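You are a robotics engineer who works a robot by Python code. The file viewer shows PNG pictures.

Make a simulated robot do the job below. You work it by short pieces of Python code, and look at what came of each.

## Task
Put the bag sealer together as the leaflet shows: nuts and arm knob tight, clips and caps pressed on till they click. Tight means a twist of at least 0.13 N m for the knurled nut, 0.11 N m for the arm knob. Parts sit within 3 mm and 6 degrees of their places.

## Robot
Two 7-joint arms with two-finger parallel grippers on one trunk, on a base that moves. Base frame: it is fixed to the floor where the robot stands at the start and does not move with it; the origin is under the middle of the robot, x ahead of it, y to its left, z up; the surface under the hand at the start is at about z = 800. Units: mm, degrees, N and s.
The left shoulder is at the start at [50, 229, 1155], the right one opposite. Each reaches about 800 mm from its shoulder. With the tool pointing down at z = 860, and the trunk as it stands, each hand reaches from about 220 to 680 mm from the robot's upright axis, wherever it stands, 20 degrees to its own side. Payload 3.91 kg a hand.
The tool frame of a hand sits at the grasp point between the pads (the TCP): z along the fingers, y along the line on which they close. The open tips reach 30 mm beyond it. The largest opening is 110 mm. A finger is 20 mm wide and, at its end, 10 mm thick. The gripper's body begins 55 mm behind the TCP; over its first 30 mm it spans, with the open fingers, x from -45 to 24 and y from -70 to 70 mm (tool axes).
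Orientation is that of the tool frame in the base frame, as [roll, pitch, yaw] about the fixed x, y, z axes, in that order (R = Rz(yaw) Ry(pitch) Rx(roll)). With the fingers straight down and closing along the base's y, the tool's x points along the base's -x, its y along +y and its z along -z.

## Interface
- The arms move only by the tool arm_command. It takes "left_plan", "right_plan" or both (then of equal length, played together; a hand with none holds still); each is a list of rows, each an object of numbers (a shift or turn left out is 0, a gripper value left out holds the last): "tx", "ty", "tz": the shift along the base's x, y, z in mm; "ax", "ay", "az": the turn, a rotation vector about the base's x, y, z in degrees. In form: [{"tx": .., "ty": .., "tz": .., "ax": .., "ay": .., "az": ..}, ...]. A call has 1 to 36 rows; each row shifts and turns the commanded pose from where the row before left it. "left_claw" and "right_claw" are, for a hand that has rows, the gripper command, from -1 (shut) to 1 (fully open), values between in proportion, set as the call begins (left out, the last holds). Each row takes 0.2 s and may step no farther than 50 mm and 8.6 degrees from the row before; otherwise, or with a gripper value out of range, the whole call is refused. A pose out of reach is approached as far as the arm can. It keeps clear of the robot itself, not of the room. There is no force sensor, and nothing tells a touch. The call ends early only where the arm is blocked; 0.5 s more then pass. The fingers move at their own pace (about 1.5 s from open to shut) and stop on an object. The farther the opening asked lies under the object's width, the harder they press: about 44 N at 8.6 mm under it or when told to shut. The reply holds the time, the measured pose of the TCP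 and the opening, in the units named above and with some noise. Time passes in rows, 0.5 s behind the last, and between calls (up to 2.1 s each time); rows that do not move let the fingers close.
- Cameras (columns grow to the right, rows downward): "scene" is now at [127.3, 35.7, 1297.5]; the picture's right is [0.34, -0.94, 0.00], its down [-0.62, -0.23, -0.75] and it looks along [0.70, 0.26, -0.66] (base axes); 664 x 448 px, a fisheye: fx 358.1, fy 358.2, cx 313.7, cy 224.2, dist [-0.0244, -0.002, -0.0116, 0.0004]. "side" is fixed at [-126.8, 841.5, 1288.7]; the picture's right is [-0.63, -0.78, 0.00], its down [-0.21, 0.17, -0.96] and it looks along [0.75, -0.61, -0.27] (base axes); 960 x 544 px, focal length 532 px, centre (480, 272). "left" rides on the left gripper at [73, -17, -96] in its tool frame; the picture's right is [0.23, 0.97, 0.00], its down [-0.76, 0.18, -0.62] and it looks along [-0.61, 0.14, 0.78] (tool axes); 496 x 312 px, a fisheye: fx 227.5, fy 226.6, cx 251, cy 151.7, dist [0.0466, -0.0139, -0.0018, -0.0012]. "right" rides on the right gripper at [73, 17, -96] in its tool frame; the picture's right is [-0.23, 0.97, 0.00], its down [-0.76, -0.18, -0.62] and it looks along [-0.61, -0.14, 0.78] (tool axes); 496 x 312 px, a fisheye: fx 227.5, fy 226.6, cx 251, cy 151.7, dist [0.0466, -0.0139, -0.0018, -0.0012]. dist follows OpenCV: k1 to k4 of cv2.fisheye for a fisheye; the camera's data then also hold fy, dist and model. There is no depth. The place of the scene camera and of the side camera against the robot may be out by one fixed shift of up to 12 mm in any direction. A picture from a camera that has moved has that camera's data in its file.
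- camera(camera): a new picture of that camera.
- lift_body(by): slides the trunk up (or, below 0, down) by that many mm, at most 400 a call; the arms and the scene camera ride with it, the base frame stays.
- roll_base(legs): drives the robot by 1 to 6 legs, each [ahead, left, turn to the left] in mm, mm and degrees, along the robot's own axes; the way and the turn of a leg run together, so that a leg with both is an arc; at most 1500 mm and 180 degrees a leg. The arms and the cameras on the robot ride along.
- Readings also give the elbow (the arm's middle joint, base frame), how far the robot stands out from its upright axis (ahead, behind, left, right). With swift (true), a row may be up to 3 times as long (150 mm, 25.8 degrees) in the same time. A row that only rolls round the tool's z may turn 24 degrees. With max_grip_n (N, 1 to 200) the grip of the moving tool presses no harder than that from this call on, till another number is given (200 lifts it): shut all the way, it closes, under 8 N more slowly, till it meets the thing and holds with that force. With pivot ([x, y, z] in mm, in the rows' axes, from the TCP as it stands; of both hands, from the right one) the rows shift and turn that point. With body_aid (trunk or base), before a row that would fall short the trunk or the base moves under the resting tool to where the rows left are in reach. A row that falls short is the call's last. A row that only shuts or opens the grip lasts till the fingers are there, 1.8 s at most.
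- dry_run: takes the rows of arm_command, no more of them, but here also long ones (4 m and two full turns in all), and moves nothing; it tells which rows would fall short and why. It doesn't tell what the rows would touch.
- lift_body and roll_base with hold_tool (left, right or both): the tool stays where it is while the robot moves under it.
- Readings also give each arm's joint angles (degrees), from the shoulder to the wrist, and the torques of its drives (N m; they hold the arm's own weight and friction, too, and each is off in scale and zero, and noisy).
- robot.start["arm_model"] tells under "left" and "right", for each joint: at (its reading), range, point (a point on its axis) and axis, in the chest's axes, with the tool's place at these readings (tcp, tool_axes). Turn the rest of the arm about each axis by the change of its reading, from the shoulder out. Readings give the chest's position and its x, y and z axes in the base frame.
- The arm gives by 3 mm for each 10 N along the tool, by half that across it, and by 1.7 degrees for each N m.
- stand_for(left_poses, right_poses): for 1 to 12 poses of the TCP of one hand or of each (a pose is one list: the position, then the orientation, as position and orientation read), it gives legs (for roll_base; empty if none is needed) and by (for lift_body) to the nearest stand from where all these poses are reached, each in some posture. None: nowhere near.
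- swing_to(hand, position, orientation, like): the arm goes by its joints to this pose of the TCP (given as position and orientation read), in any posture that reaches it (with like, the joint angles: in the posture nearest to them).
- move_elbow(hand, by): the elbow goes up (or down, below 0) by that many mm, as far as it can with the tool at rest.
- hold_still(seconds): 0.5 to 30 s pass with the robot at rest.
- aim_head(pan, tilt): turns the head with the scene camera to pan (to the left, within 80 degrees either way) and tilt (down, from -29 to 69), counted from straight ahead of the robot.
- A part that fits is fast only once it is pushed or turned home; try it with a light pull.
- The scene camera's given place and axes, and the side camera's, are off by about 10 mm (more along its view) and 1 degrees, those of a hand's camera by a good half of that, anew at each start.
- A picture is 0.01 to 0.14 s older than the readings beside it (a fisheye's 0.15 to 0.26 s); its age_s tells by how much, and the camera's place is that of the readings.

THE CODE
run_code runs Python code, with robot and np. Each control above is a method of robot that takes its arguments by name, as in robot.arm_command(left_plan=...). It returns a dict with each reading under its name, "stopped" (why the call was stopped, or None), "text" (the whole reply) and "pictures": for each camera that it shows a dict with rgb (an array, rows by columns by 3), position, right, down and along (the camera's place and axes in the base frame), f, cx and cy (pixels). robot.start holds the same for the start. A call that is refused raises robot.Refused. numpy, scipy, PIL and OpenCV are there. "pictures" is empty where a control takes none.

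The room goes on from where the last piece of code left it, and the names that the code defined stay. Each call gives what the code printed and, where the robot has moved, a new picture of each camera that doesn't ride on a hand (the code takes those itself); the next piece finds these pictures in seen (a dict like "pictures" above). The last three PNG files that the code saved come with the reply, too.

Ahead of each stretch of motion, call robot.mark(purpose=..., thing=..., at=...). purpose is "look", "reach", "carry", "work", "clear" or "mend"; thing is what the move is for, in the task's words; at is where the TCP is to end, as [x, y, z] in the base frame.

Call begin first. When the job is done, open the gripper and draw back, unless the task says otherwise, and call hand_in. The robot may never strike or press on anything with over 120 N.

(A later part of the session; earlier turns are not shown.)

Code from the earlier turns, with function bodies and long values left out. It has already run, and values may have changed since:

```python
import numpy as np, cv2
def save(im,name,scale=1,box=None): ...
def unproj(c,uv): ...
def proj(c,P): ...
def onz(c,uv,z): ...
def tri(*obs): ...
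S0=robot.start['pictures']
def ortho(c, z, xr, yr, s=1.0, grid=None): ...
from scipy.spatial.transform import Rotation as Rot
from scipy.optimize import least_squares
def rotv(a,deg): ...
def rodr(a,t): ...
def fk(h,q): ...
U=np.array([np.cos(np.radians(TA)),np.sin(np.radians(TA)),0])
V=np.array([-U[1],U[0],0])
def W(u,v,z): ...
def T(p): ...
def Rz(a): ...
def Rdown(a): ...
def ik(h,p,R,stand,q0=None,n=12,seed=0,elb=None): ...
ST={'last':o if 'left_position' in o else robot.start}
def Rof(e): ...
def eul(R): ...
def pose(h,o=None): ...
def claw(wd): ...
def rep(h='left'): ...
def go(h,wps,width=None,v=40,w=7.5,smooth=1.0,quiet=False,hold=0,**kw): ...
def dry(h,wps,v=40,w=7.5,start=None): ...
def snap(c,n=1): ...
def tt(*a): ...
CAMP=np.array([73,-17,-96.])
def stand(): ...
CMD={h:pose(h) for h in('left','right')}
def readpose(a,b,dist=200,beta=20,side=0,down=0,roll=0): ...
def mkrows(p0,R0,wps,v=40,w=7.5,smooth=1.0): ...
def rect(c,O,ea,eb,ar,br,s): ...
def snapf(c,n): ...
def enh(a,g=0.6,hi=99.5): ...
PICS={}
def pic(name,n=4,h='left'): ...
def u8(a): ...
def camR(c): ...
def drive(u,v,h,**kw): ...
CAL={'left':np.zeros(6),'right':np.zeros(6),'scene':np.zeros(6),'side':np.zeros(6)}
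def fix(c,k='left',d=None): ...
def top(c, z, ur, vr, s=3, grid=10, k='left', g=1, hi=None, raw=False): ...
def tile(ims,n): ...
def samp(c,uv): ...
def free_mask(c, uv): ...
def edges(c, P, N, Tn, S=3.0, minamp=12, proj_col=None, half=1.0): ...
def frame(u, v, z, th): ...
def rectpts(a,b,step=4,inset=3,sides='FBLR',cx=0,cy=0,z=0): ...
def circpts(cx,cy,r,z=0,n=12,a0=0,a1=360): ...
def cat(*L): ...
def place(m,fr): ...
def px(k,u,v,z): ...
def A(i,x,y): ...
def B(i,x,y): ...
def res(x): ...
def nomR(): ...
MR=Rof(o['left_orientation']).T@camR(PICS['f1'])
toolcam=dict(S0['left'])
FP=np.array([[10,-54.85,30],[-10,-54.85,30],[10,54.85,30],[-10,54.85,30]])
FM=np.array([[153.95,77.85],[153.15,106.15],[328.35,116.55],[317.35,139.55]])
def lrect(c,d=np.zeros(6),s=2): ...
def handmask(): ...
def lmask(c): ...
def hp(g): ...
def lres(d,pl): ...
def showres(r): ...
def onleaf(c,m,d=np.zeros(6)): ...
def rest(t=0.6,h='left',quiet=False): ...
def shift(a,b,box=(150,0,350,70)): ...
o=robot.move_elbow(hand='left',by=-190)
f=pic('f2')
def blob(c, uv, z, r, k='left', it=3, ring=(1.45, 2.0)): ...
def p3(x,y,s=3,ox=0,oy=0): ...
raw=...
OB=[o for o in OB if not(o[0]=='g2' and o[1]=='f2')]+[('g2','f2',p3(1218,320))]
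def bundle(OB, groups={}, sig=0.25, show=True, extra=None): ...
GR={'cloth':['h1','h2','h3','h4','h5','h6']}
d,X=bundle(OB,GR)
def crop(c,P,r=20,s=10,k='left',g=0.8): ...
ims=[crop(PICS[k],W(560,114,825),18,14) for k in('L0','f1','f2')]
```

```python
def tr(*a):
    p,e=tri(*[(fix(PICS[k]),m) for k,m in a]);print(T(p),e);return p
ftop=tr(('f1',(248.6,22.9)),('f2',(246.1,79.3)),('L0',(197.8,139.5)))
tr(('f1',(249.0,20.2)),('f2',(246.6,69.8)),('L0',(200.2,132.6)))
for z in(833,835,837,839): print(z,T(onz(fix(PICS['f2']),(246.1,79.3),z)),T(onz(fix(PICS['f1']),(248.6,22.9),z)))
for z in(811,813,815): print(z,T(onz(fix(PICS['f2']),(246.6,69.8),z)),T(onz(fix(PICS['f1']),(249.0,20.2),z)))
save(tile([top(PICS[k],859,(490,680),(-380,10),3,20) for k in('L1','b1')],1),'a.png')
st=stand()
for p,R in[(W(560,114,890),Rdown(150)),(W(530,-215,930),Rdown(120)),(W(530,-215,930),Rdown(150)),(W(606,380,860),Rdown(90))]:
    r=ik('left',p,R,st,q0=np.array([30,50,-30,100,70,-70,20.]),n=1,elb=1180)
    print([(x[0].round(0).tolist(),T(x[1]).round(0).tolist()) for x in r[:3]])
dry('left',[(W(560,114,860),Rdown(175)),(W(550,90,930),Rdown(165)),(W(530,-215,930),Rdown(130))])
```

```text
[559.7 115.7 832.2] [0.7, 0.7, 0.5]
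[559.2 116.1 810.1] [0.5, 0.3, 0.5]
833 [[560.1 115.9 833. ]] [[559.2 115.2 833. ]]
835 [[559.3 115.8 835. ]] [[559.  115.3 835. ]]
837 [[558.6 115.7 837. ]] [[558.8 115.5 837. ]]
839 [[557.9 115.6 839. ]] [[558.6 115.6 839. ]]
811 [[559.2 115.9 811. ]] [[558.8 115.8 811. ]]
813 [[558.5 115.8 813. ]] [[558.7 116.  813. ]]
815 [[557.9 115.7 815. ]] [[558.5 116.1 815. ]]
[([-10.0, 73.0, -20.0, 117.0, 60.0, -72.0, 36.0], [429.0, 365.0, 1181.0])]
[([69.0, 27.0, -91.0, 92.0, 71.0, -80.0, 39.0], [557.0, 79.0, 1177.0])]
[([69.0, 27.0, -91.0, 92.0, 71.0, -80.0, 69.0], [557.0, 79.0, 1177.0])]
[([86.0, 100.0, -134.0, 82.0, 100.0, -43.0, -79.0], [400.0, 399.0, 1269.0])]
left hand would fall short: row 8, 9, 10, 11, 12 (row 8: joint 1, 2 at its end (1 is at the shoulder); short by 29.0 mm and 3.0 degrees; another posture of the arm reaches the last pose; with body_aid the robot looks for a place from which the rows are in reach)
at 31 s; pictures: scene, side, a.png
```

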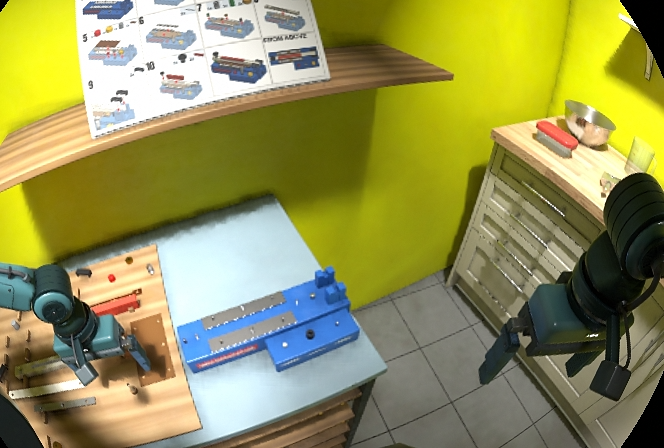

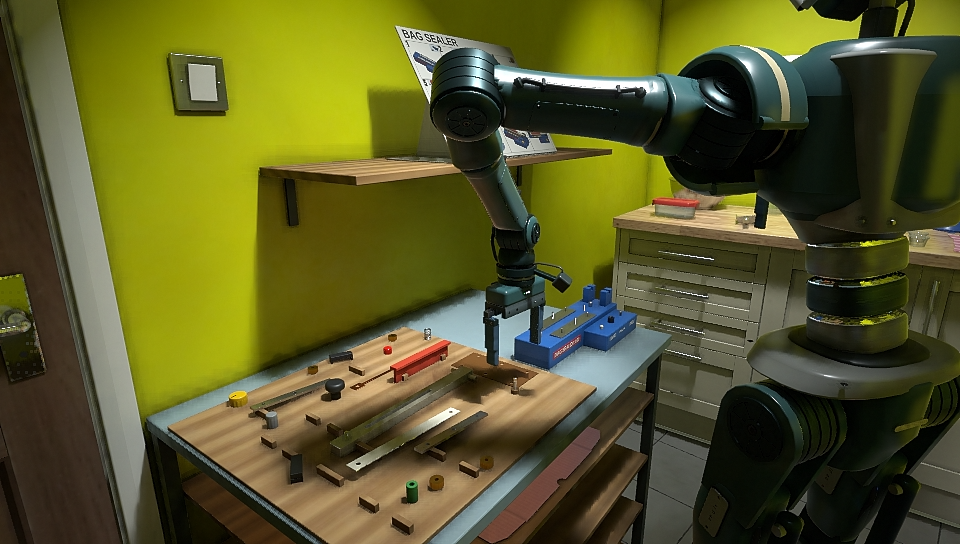

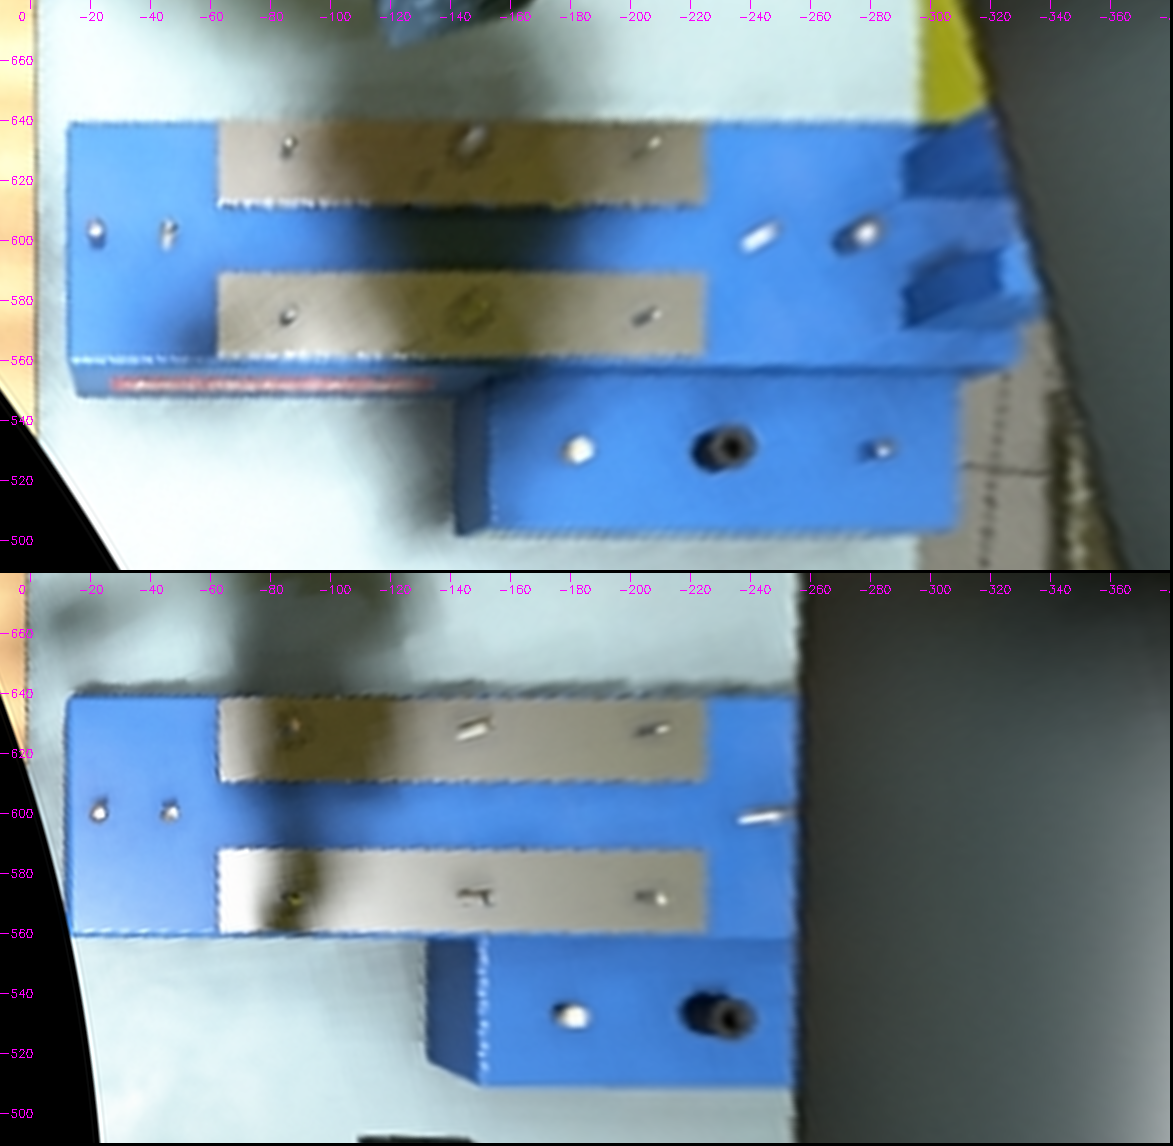

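```python
robot.mark(purpose="reach",thing="fuse",at=W(558.8,115.8,857).tolist())
go('left',[(W(558.8,115.3,875),Rdown(175),10)],width=24,hold=3)
f=pic('f3')
def draw(c,Ps,s=6,box=(170,40,330,170),k='left',g=0.8,col=(255,0,255)):
    a=c['rgb'][box[1]:box[3],box[0]:box[2]].astype(np.float32)
    a=np.ascontiguousarray(enh(cv2.resize(a,None,fx=s,fy=s,interpolation=cv2.INTER_CUBIC),g))
    if len(Ps):
      for uv in proj(fix(c,k),Ps):
        x,y=(uv[0]-box[0]+.5)*s-.5,(uv[1]-box[1]+.5)*s-.5
        cv2.circle(a,(int(round(x)),int(round(y))),1,col,-1)
    return a
def ring(P,r,n=24): a=np.linspace(0,2*np.pi,n,endpoint=False);return P+r*(np.cos(a)[:,None]*U+np.sin(a)[:,None]*V)
def tips(h='left'):
    p,R=pose(h);w=ST['last'][h+'_width']/2
    return np.array([[x,y,30] for x in(-10,10) for y in(-w,w)])@R.T+p
save(draw(f,np.vstack([ring(W(558.8,115.8,837),3),ring(W(558.8,115.8,812),7),tips()]),8,(180,50,320,160)),'a.png')
```

```text
t=32.5 uvz=[558.2 114.9 875. ] err=[-0.6 -0.4  0. ] rerr=[0.11, 0.09, -0.2] yaw=174.80 w=24.6 q=[-67.3, 116.1, 12.1, 114.7, 70.1, -34.5, 82.0] elb=[ 529.2  277.1 1317.4] tq=[8.15, 3.9, 2.82, 1.3, 0.06, -0.04, -0.07] stop=None
at 33 s; pictures: scene, side, a.png
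```

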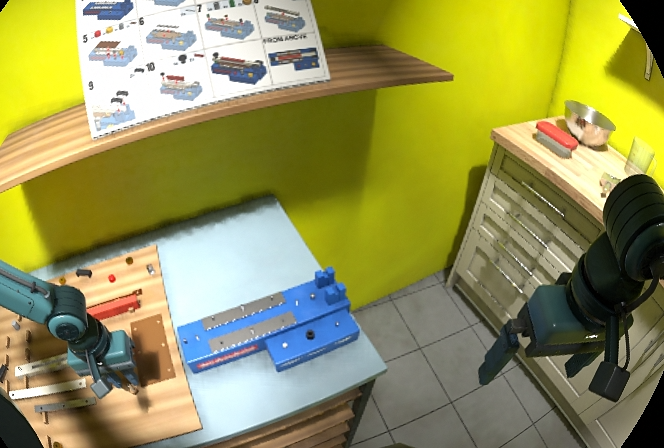

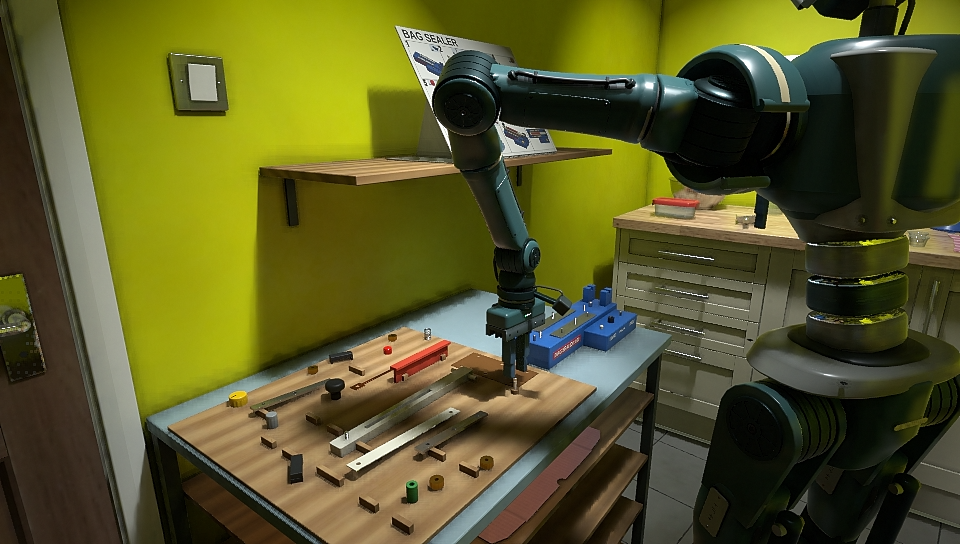

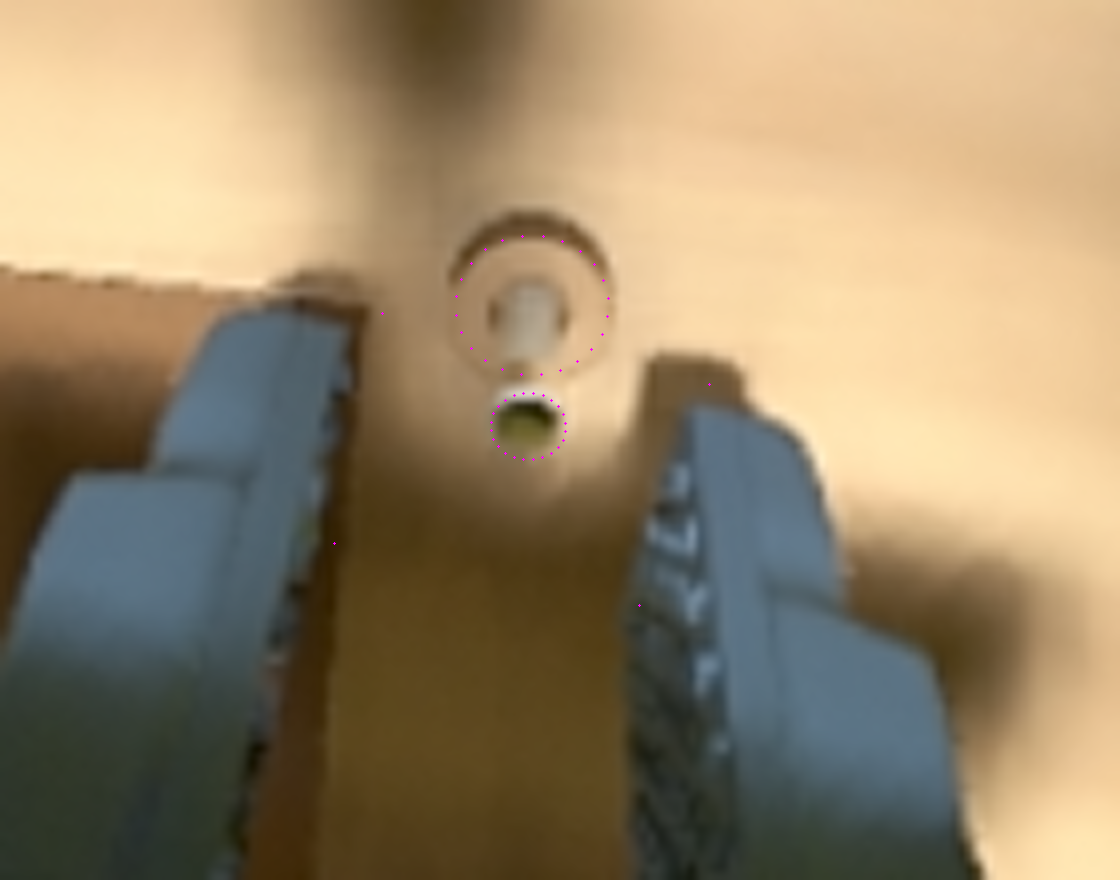

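```python
def tooldraw(c,Ps,s,box,g=0.7):
    c2=dict(toolcam);c2['rgb']=c['rgb'];return draw(c2,Ps,s,box,g=g)
def fwire(w):
    P=[]
    for sg in(-1,1):
        for x in(-10,10): P+=[[x,sg*w/2,z] for z in np.arange(30,-30,-2.)]
        P+=[[x,sg*w/2,30] for x in np.arange(-10,10,2.)]+[[10,sg*(w/2+y),30] for y in np.arange(0,10.1,2.)]
    return np.array(P)
f3=PICS['f3']
save(tile([tooldraw(f3,fwire(24.6),9,(195,75,300,160)),tooldraw(PICS['b1'],fwire(109.7),7,(100,65,180,160)),tooldraw(PICS['b1'],fwire(109.7),7,(305,105,385,200))],2),'a.png')
print(f3['age_s'])
```

```text
0.209
at 33 s; pictures: a.png
```

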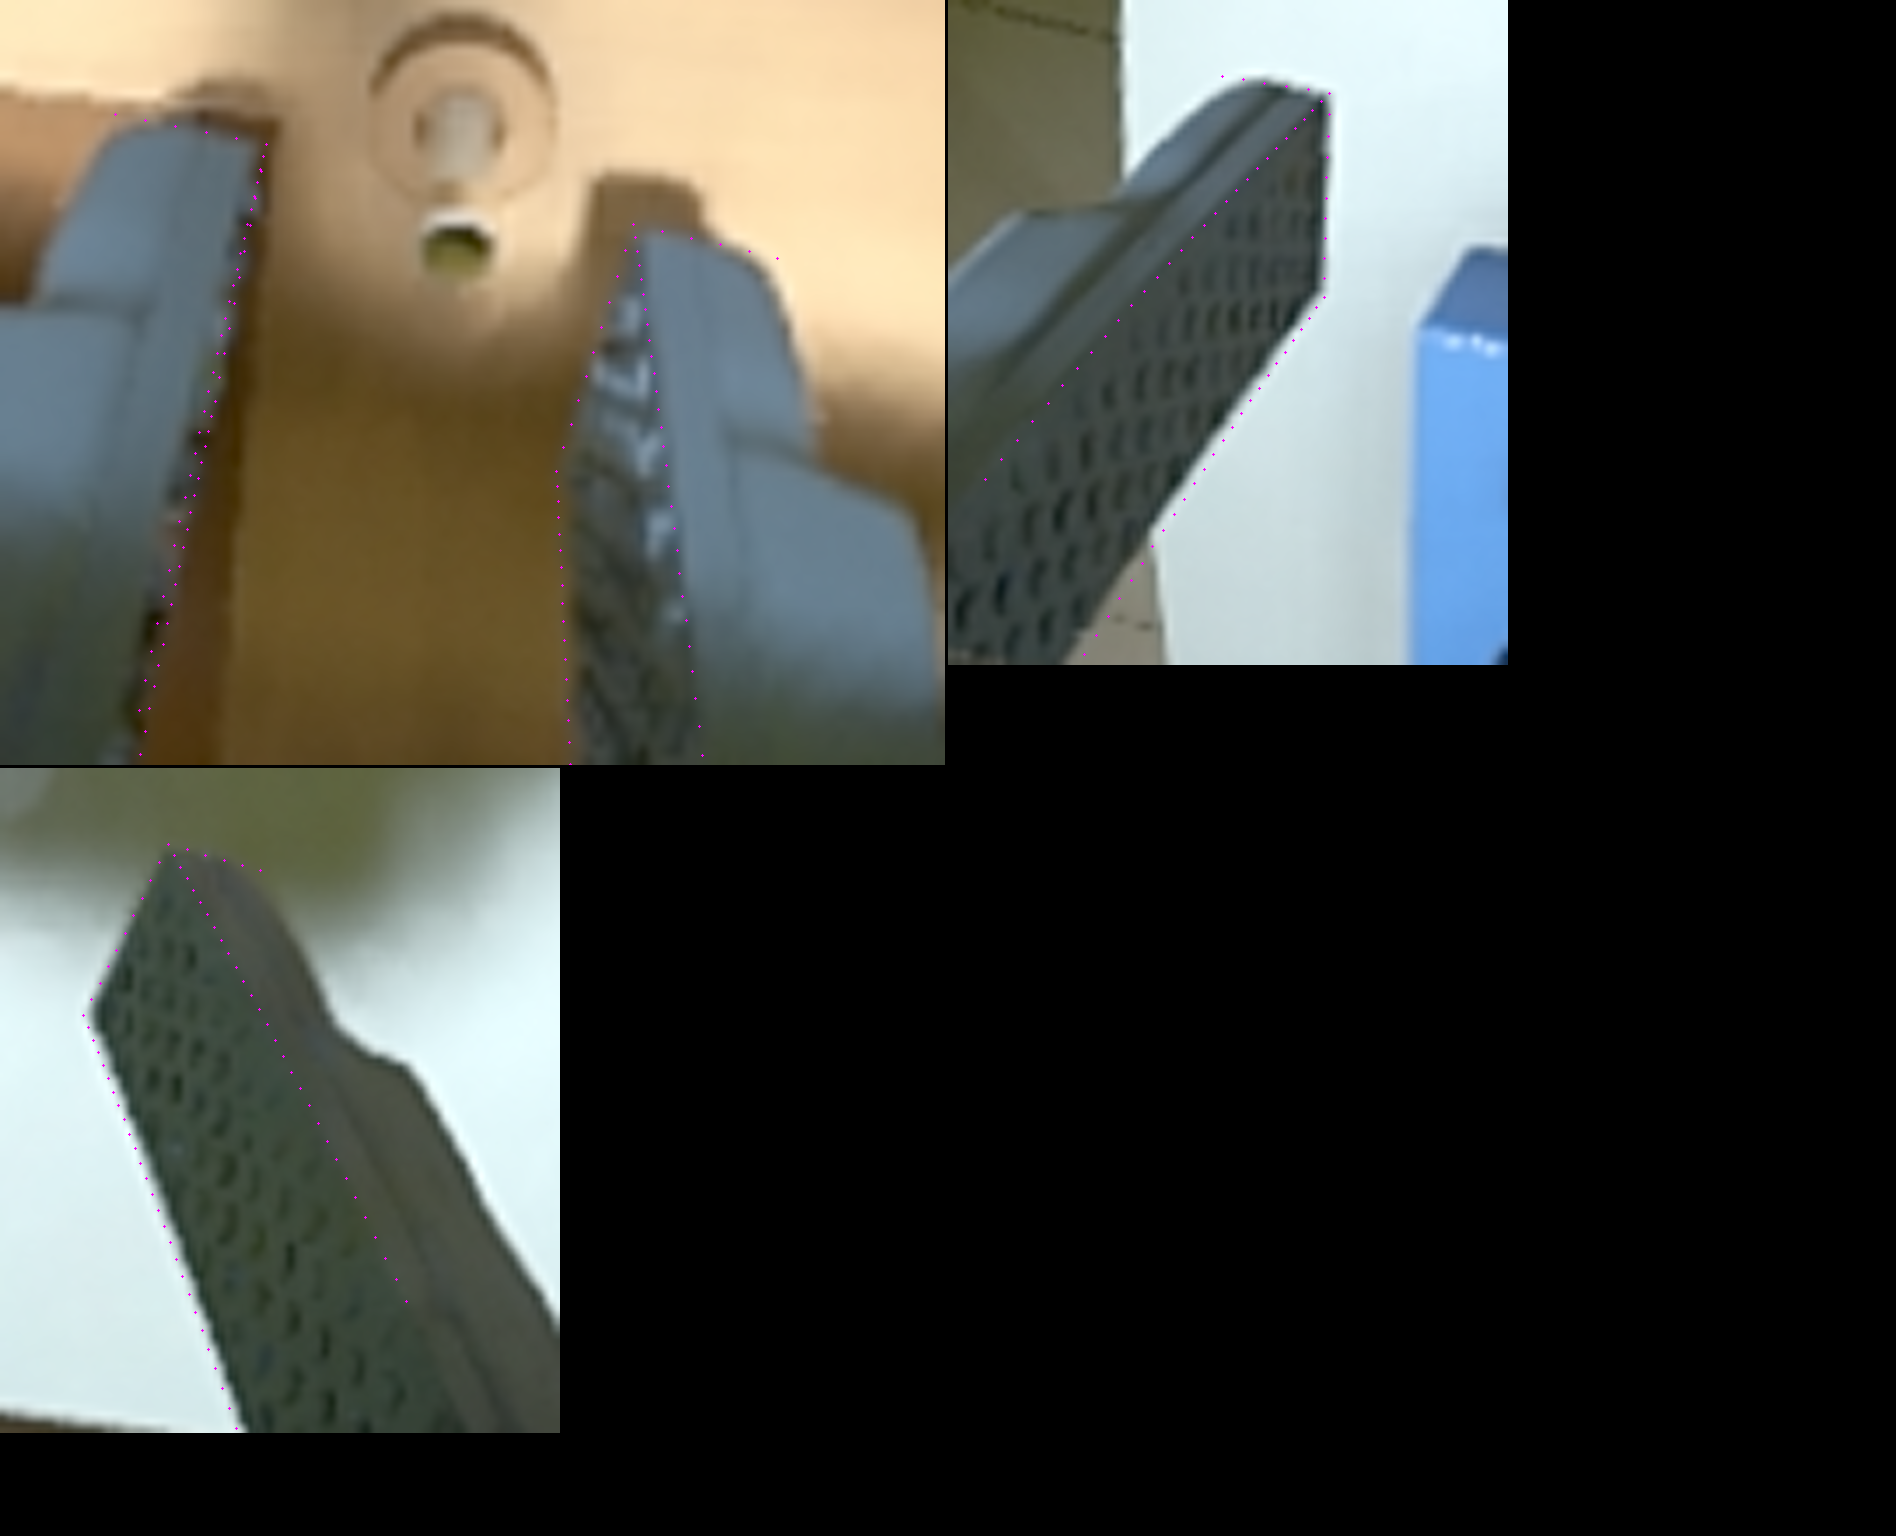

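```python
def mount(c,p,R): return (R.T@(c['position']-p)).round(2).tolist(), np.degrees(Rot.from_matrix(MR.T@R.T@camR(c)).as_rotvec()).round(2).tolist()
print('L0',mount(S0['left'],*pose('left',robot.start)))
print('f1',mount(PICS['f1'],W(586.3,93.5,999.5),Rdown(131.4)))
print('f2',mount(PICS['f2'],W(560,115.8,914.8),rodr(U,np.radians(-.1))@Rdown(174.9)))
print('f3',mount(PICS['f3'],*pose('left')))
o=ST['last'];print(o['text'])
def fkw(h,o):
    p,R,_=fk(h,o[h+'_joint angles']);C=np.array(o['chest axes']).T;return C@p+o['chest position'],C@R
print('fk f3',mount(PICS['f3'],*fkw('left',o)))
print('fk L0',mount(S0['left'],*fkw('left',robot.start)))
g=snapf('right',1);p,R=pose('right');print(R.T@(g['position']-p));p,R=pose('right',robot.start);print(R.T@(S0['right']['position']-p))
```

```text
L0 ([72.8, -18.4, -95.9], [0.01, -0.15, 0.05])
f1 ([72.43, -17.76, -95.0], [-0.14, -0.22, -0.08])
f2 ([72.21, -19.05, -95.98], [0.0, -0.1, 0.2])
f3 ([71.78, -18.29, -96.11], [-0.1, -0.15, 0.08])
time: 32.5
left_position: [516.0, 242.0, 875.0]
left_orientation: [179.9, -0.1, -171.7]
left_width: 24.6
left_joint angles: [-67.3, 116.1, 12.1, 114.7, 70.1, -34.5, 82.0]
left_joint torques: [8.15, 3.9, 2.82, 1.3, 0.06, -0.04, -0.07]
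left_elbow: [449.9, 393.0, 1317.4]
right_position: [315.1, -305.1, 1105.2]
right_orientation: [-180.0, 0.1, 160.6]
right_width: 110.2
right_joint angles: [95.6, 61.2, -92.2, 140.8, -86.2, 89.6, -100.5]
right_joint torques: [9.96, -0.79, 5.41, 0.87, 0.0, 0.28, -0.21]
right_elbow: [146.8, -554.6, 1295.2]
left joints allow a turn about the tool's z of: [320.0, -90.0]
trunk travel left (down, up): [-499.0, 4.0]
robot x, y, heading: [107.6, -20.1, -19.3]
stands out: [348.0, 295.0, 578.0, 549.0]
chest position: [108.5, -21.3, 1281.1]
chest axes: [[0.9429, -0.3329, 0.0], [0.3329, 0.9429, 0.0], [0.0, 0.0, 1.0]]
head pan, tilt: [8.1, 42.1]
fk f3 ([72.83, -17.3, -95.29], [0.0, -0.09, 0.14])
fk L0 ([73.73, -17.81, -96.68], [-0.03, -0.1, 0.1])
[ 73.1  15.9 -96.1]
[ 73.3  17.2 -94.9]
at 33 s; pictures: none, as the robot has not moved
```

```python
rt=np.array([0.2263,0.9741,0]);rt/=np.linalg.norm(rt);az=0.7822;hz=np.sqrt(1-az*az);al=np.array([-rt[1]*hz,rt[0]*hz,az])
MR=np.c_[rt,np.cross(al,rt),al];toolcam['right'],toolcam['down'],toolcam['along']=MR.T
def cpose(c):
    R=camR(c);a,_,b=np.linalg.svd(R);R=a@b@MR.T;return c['position']-R@CAMP,R
FP=np.array([[10,-55.2,30],[-10,-55.2,30],[10,55.2,30],[-10,55.2,30],[10,-12.65,30],[10,12.65,30]])
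FM=np.vstack([FM[:4],p3(350,325,8,180,50),p3(693,405,8,180,50)])
save(u8(PICS['f3']['rgb']),'a.png',3,(0,0,496,220))
def addobs(k,pts,X,r=3.0):
    for n in pts:
        P=X[n];uv=proj(fix(PICS[k]),P)[0];m=blob(PICS[k],uv,P[2],r);print(k,n,(m-uv).round(2).tolist());OB.append((n,k,m))
addobs('f3',['h2','h4','g1','s1'],X)
for k in PICS:
    p,R=cpose(PICS[k]);print(k,T(p),T(R[:,2])*57.3)
```

```text
f3 h2 [-0.41, 0.48]
f3 h4 [-0.66, 0.51]
f3 g1 [-0.64, -0.37]
f3 s1 [-0.0, 0.47]
L1 [ 501.7  -93.4 1065.8] [ -0.   -0.  -57.3]
L0 [ 391.1  203.1 1065.5] [  0.   -0.1 -57.3]
b1 [587.1 -69.9 998.7] [ -0.1  -0.2 -57.3]
f1 [586.1  92.1 998.7] [ -0.   -0.3 -57.3]
f2 [560.6 113.6 914.8] [  0.   -0.1 -57.3]
f3 [559.6 113.3 875.3] [  0.    0.  -57.3]
at 33 s; pictures: a.png
```

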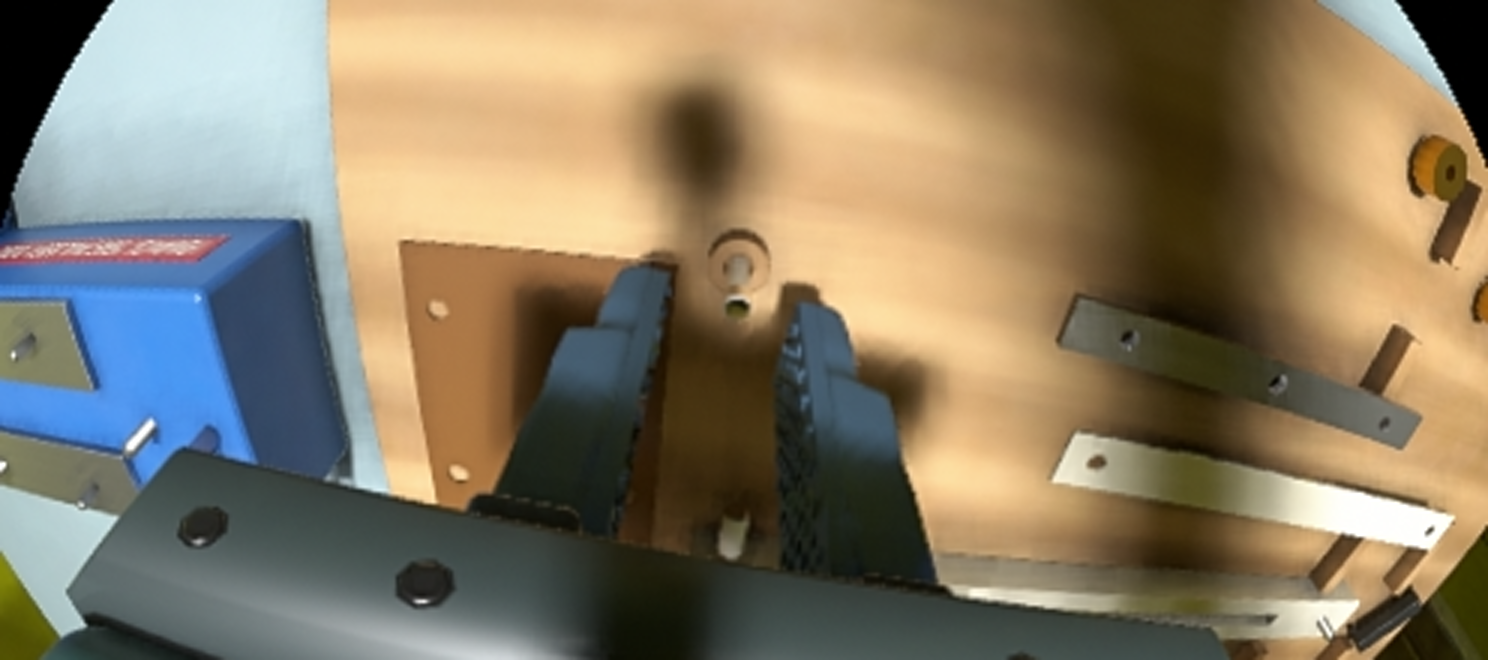

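```python
def corner(c,uv,win=3):
    g=cv2.cvtColor(c['rgb'].astype(np.float32),cv2.COLOR_RGB2GRAY)
    return cv2.cornerSubPix(g,np.array([[uv]],np.float32),(win,win),(-1,-1),(3,40,0.01))[0,0].astype(float)
OB=[o for o in OB if not(o[0]=='g1' and o[1]=='f3')]
OB+=[('g1','f3',p3(1129,339)),('g2','f3',p3(1278,384)),('g3','f3',p3(1385,423)),('s2','f3',p3(1429,530))]
for n,d in dict(cc=dict(f3=(399,240),f2=(453,191),f1=(582,196)),ga=dict(f3=(1079,295),f2=(1031,238)),gb=dict(f3=(1059,342),f2=(1015,281)),
                sa=dict(f3=(1078,431),f2=(1036,363)),sb=dict(f3=(1051,482),f1=(1056,44)),pl=dict(f3=(94,389),f2=(172,316),f1=(459,393)),pm=dict(f2=(194,376),f1=(498,428))).items():
    for k,xy in d.items(): OB.append((n,k,p3(*xy)))
OB+=[('cc','L0',p3(85,270,5,140,80)),('ga','L0',p3(551,242,5,140,80)),('gb','L0',p3(551,279,5,140,80)),('sa','L0',p3(600,337,5,140,80)),('sb','L0',p3(597,381,5,140,80))]
OB+=[('ft','f3',p3(526,425,8,180,50)),('ft','f2',np.array((246.1,79.3))),('ft','f1',np.array((248.6,22.9))),('fh','f3',p3(532,308,8,180,50)),('fh','f2',np.array((246.6,69.8))),('fh','f1',np.array((249.0,20.2)))]
GR['cloth'].append('cc');GR['plate']=['pl','pm']
d,X=bundle(OB,GR,0.3);CAL['left']=d
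```

```text
cal [4.78, 5.51, 7.64, -0.2, 0.68, -0.59] +- [0.5, 0.38, 0.59, 0.12, 0.15, 0.2] rms px 0.15
fingers [ 0.1 -0.   0.1  0.7  0.4 -0.9 -0.6  0.5]
{'L0': [-0.01, 0.01, 0.0, -0.01, -0.01, 0.0], 'f1': [0.04, -0.02, 0.03, 0.01, 0.01, 0.06], 'f2': [0.03, 0.05, -0.22, -0.01, -0.01, 0.0], 'f3': [-0.04, -0.06, 0.09, 0.02, 0.02, -0.04]}
cc [563.3  25.  806.7] [0.6 0.5 1.4]
fh [558.3 115.7 813.4] [0.7 0.4 1.7]
ft [558.4 115.6 837.5] [0.6 0.3 1.4]
g1 [559.7 227.3 811.6] [0.7 0.8 1.1]
g2 [559.6 287.  817.2] [0.8 0.9 1. ]
g3 [560.3 348.5 822.2] [1.  5.8 3.9]
ga [551.7 208.3 807.5] [0.6 0.8 1.2]
gb [567.3 208.2 807.5] [0.7 0.8 1.3]
h1 [583.   90.5 806.7] [0.7 0.4 1.4]
h2 [583.   34.9 806.7] [0.7 0.4 1.4]
h3 [643.1  90.6 806.7] [1.  0.5 1.4]
h4 [643.3  34.7 806.7] [1.  0.5 1.4]
h5 [702.9  90.5 806.7] [1.3 0.7 1.4]
pl [590.8 -63.6 850.7] [1.  1.2 1.6]
pm [614.3 -62.1 850.7] [1.3 1.2 1.6]
s1 [605.3 239.5 809.7] [0.8 0.8 1.1]
s2 [606.7 443.3 821.7] [1.4 7.2 3.7]
sa [595.7 227.7 808. ] [0.9 0.9 1.4]
sb [615.6 226.8 809.7] [0.9 0.8 1.2]
at 33 s; pictures: none, as the robot has not moved
```

```python
OFF={'left':(np.zeros(3),np.eye(3)),'right':(np.zeros(3),np.eye(3))}
LOG=[]
def pic(name,n=3,h='left',upd=True):
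    c=snapf(h,n);c['w']=ST['last'].get(h+'_width');c['o']=ST['last'];PICS[name]=c
    if h=='left':
        p,R=cpose(c)
        if upd: OFF[h]=(p-CMD[h][0],R@CMD[h][1].T)
        x=T(R[:,0]);print(f"[{name}] true uvz={T(p).round(2).tolist()} yaw={np.degrees(np.arctan2(x[1],x[0])):.2f} lean(u,v)={(T(R[:,2])[:2]*57.3).round(2).tolist()} off={T(p-CMD[h][0])} vs read={T(p-pose(h)[0])}")
    return c
def cm(wps,h='left'):
    return [(np.array(w[0])-OFF[h][0],None if w[1] is None else OFF[h][1].T@w[1])+tuple(w[2:]) for w in wps]
def mv(wps,h='left',**kw): return go(h,cm(wps,h),**kw)
def grip(width,force=None,h='left',rows=1):
    kw={} if force is None else dict(max_grip_n=force)
    return go(h,[],width=width,hold=rows,**kw)
pic('f3')
tg=[(W(558.4,115.6,857.5),Rdown(175),8)]
dry('left',cm(tg))
mv(tg,width=14,hold=1)
f=pic('f4')
save(draw(f,np.vstack([ring(W(558.4,115.6,838),3),ring(W(558.4,115.6,813),7)]),8,(180,50,320,160)),'a.png')
```

```text
[f3] true uvz=[559.56, 113.28, 875.26] yaw=174.77 lean(u,v)=[0.04, 0.02] off=[ 0.8 -2.   0.3] vs read=[ 1.3 -1.6  0.3]
left hand would fall short: row 3 (row 3: joint 1 at its end (1 is at the shoulder); short by 7.0 mm and 0.0 degrees; another posture of the arm reaches the last pose; with body_aid the robot looks for a place from which the rows are in reach)
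t=33.6 uvz=[557.4 115.1 865.8] err=[-0.3 -2.6  8.6] rerr=[0.02, -0.04, -0.43] yaw=174.80 w=14.4 q=[-66.0, 132.2, -0.8, 114.1, 66.7, -18.4, 96.7] elb=[ 556.3  204.9 1343. ] tq=[8.83, 3.72, 2.05, 0.16, 0.06, -0.09, -0.05] stop=None
[f4] true uvz=[559.11, 115.35, 867.28] yaw=174.86 lean(u,v)=[-0.04, 0.16] off=[ 1.5 -2.3 10. ] vs read=[1.7 0.3 1.5]
at 34 s; pictures: scene, side, a.png
```

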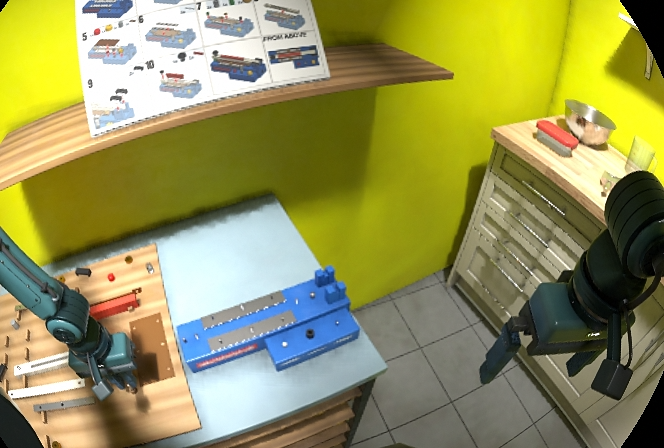

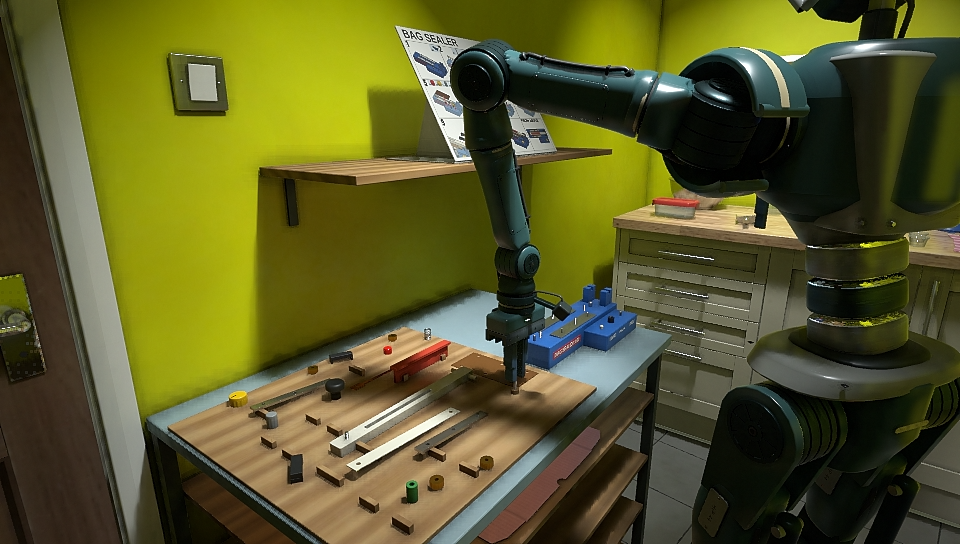

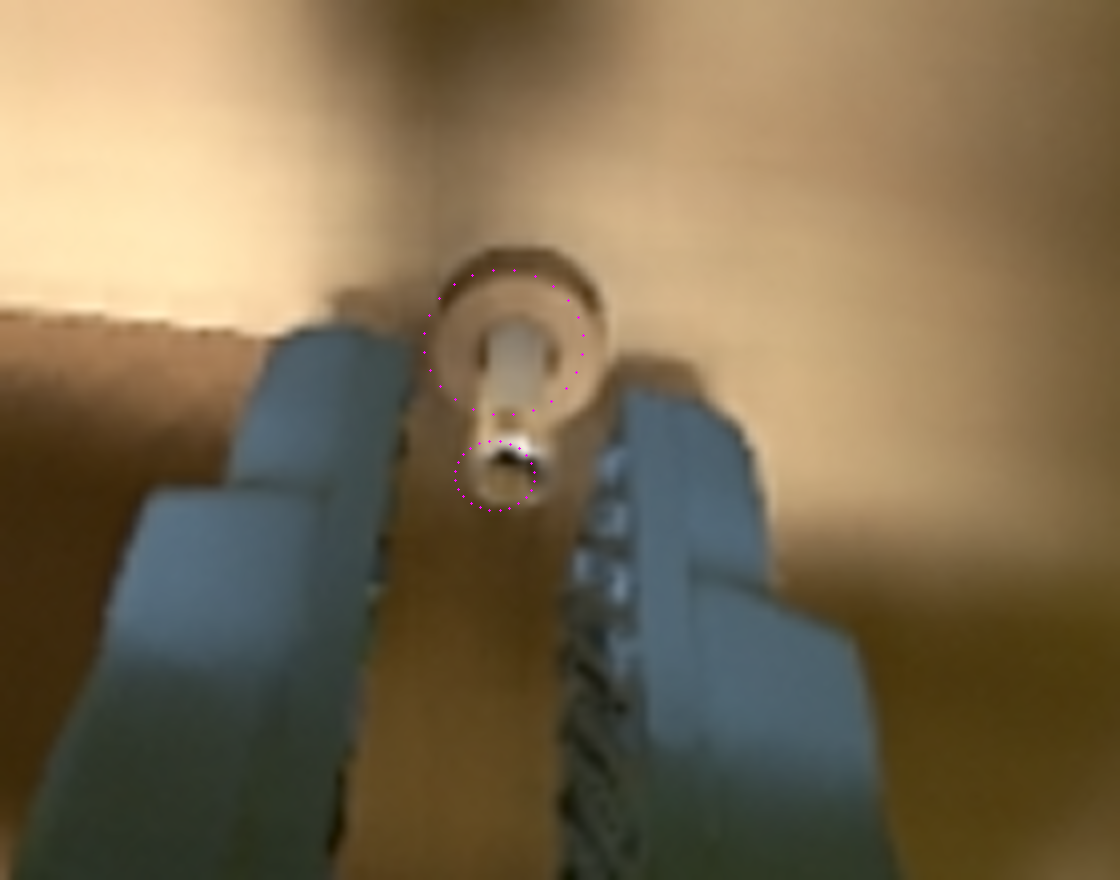

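```python
def lift(by,**kw):
    o=robot.lift_body(by=by,**kw);ST['last']=o
    for k in CMD: CMD[k]=pose(k)
    print('chest z',o['chest position'][2]);rep();return o
lift(-9);rest(0.5);CMD['left']=pose('left')
f=pic('f4')
save(draw(f,np.vstack([ring(W(558.4,115.6,838),3),ring(W(558.4,115.6,813),7)]),8,(180,50,320,160)),'a.png')
```

```text
chest z 1268.1
t=34.4 uvz=[558.3 116.9 856.8] err=[0. 0. 0.] rerr=[0.0, 0.0, 0.0] yaw=174.80 w=14.4 q=[-66.1, 132.5, -1.0, 114.1, 66.4, -18.2, 97.2] elb=[ 558.4  203.2 1335. ] tq=[8.73, 4.67, 1.97, 0.18, 0.07, 0.08, -0.03] stop=None
t=35.0 uvz=[558.3 117.  856.8] err=[0.  0.1 0. ] rerr=[0.01, 0.1, -0.0] yaw=174.80 w=14.4 q=[-66.1, 132.5, -1.0, 114.1, 66.4, -18.1, 97.2] elb=[ 558.4  203.2 1335. ] tq=[9.27, 4.06, 1.87, 0.56, 0.0, -0.03, -0.01] stop=None
[f4] true uvz=[557.66, 116.73, 857.23] yaw=174.84 lean(u,v)=[-0.07, 0.13] off=[-0.7 -0.3  0.4] vs read=[-0.7 -0.3  0.4]
at 35 s; pictures: scene, side, a.png
```

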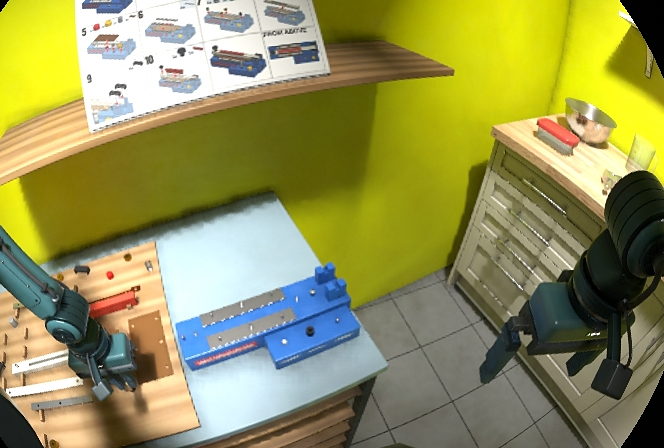

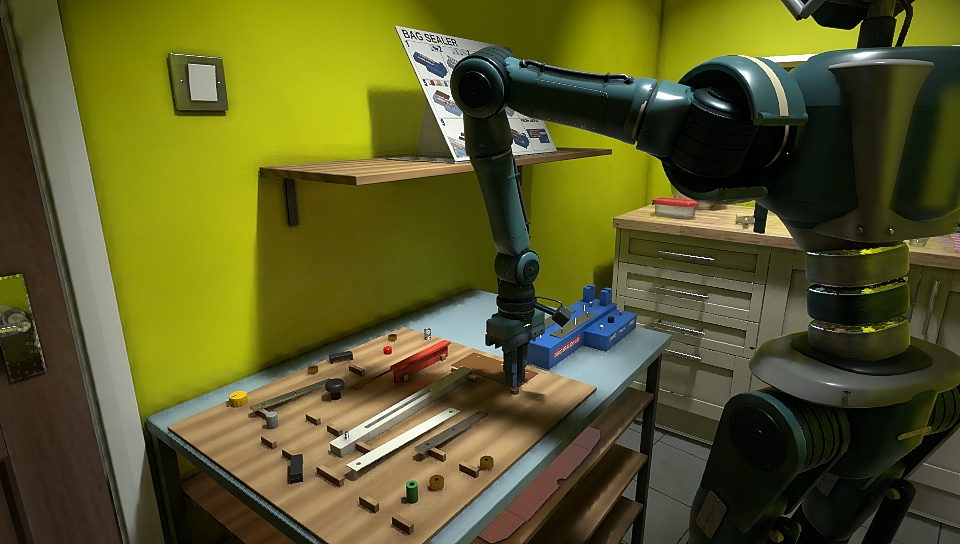

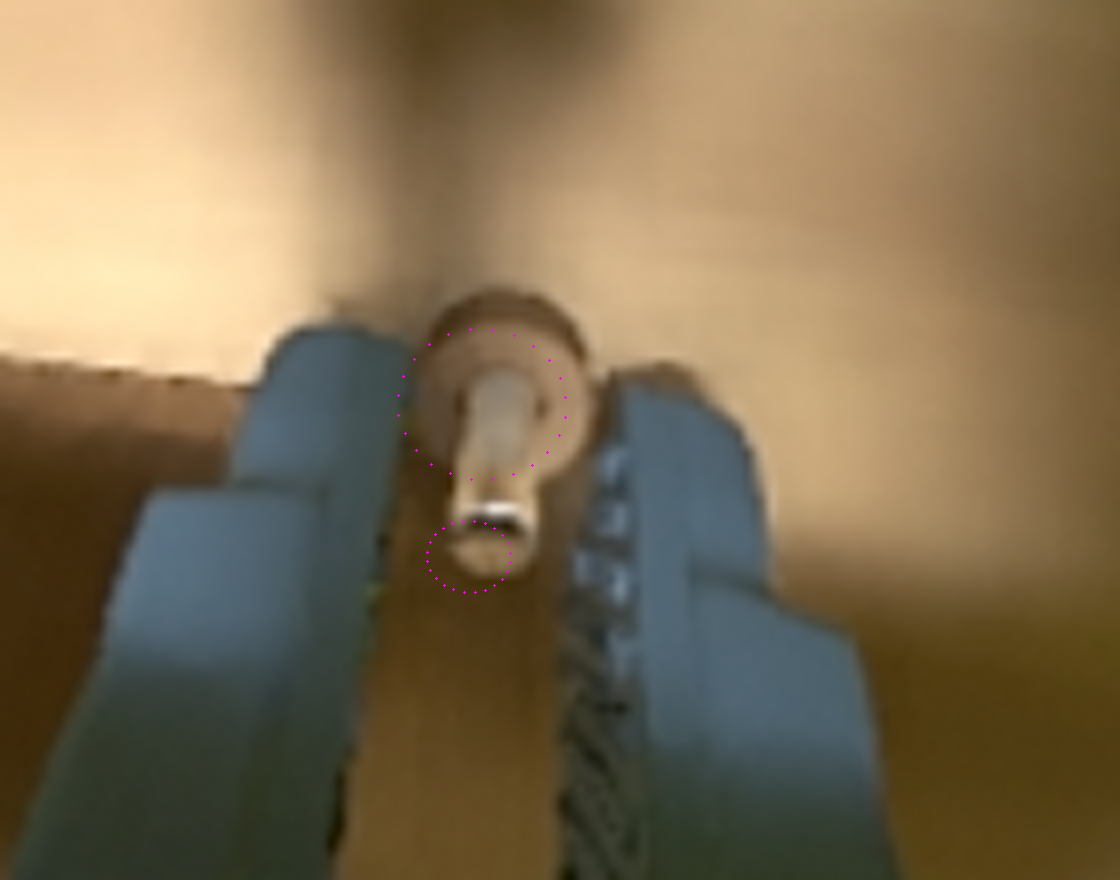

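```python
f=PICS['f4']
for n in ['h2','h4','s1']:
    P=X[n];uv=proj(fix(f),P)[0];m=blob(f,uv,P[2],3.0);print(n,(m-uv).round(2),T(onz(fix(f),m,P[2])-P).round(2).tolist())
print('ft',T(onz(fix(f),p3(492,540,8,180,50),837.5)),T(onz(fix(f),p3(505,392,8,180,50),813.4)))
def intool(c,uv,z):
    tc=fix(toolcam);return onz(tc,uv,z)[0]
print(intool(f,p3(492,540,8,180,50),857-837.5),intool(f,p3(505,392,8,180,50),857-813.4))
print(mount(f,*pose('left')),mount(f,*fkw('left',ST['last'])))
save(u8(f['rgb']),'a.png',3,(0,0,496,220))
```

```text
h2 [ 1.6 -0.8] [[-0.91, 1.49, 0.0]]
h4 [ 0.1 -1.7] [[-2.25, 0.44, 0.0]]
s1 [ 2.  -0.3] [[-0.62, 1.96, 0.0]]
ft [[557.1 117.1 837.5]] [[556.7 117.4 813.4]]
[ 0.7  0.2 19.5] [ 1.1  0.4 43.6]
([73.67, -17.4, -96.4], [-0.02, 0.04, -0.02]) ([71.57, -16.34, -96.46], [-0.01, 0.06, -0.03])
at 35 s; pictures: a.png
```

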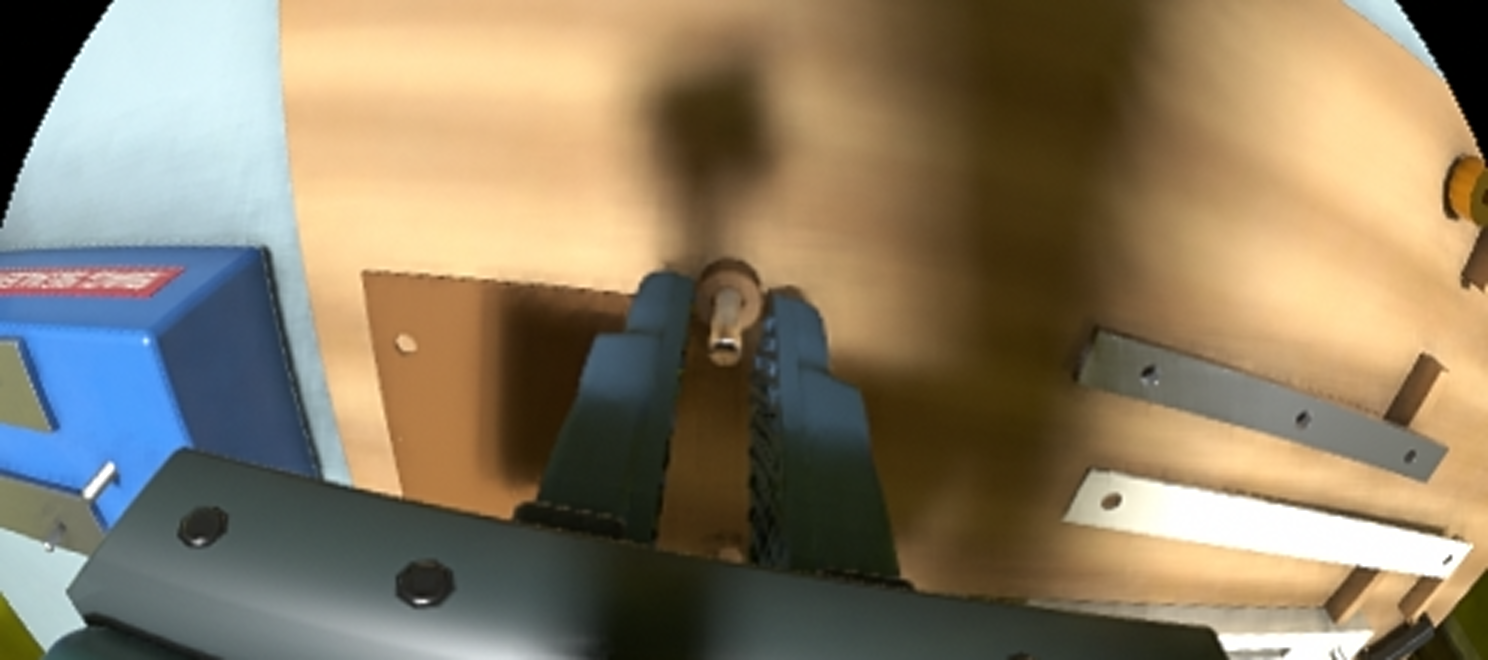

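```python
grip(0,15)
a=pic('f5',upd=False);print(mount(a,*pose('left')),shift(PICS['f4'],a,(100,20,200,110)))
rest(0.5);b=pic('f5',upd=False);print(mount(b,*pose('left')),shift(a,b,(100,20,200,110)))
robot.mark(purpose="carry",thing="fuse",at=W(531,-233,895).tolist())
p,R=CMD['left']
go('left',[(p+[0,0,15],R,8),(p+[0,0,95],R,30)],hold=2)
c=pic('f6',upd=False);print(mount(c,*pose('left')))
save(tile([tooldraw(b,np.zeros((0,3)),7,(195,60,300,160)),tooldraw(c,np.zeros((0,3)),7,(195,60,300,160))],2),'a.png')
```

```text
t=36.0 uvz=[558.3 117.  856.9] err=[0.  0.  0.1] rerr=[0.0, 0.0, 0.4] yaw=175.20 w=4.6 q=[-66.0, 132.3, -0.9, 114.1, 66.5, -18.3, 97.3] elb=[ 559.1  205.5 1334.3] tq=[8.9, 4.72, 1.81, 0.4, 0.03, 0.0, -0.02] stop=None
[f5] true uvz=[557.89, 116.24, 857.25] yaw=175.24 lean(u,v)=[-0.05, 0.12] off=[-0.5 -0.8  0.5] vs read=[-0.5 -0.8  0.4]
([73.44, -17.86, -96.3], [-0.04, 0.03, -0.03]) [-0.07000000029802322, -0.3199999928474426]
t=36.5 uvz=[558.3 117.  856.9] err=[0.  0.  0.1] rerr=[0.0, 0.0, 0.4] yaw=175.20 w=4.8 q=[-66.0, 132.3, -0.9, 114.1, 66.5, -18.3, 97.3] elb=[ 559.4  205.5 1337.1] tq=[9.19, 4.6, 1.7, 0.42, 0.02, 0.01, -0.01] stop=None
[f5] true uvz=[557.89, 116.24, 857.26] yaw=175.23 lean(u,v)=[-0.05, 0.12] off=[-0.4 -0.8  0.5] vs read=[-0.4 -0.8  0.4]
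([73.44, -17.86, -96.3], [-0.04, 0.03, -0.02]) [0.10000000149011612, -0.0]
t=38.3 uvz=[557.  117.1 952.8] err=[-1.3  0.1  1. ] rerr=[0.0, -0.0, 0.4] yaw=175.20 w=4.8 q=[-39.5, 132.7, -12.9, 125.0, 90.2, -24.4, 74.4] elb=[ 516.5  233.8 1416.8] tq=[8.26, 8.83, 2.18, -0.15, 0.05, -0.13, -0.02] stop=None
[f6] true uvz=[558.37, 115.94, 953.11] yaw=175.19 lean(u,v)=[-0.07, -0.01] off=[ 0.  -1.   1.3] vs read=[ 1.3 -1.2  0.3]
([71.61, -17.83, -96.31], [-0.0, -0.1, -0.07])
at 38 s; pictures: scene, side, a.png
```

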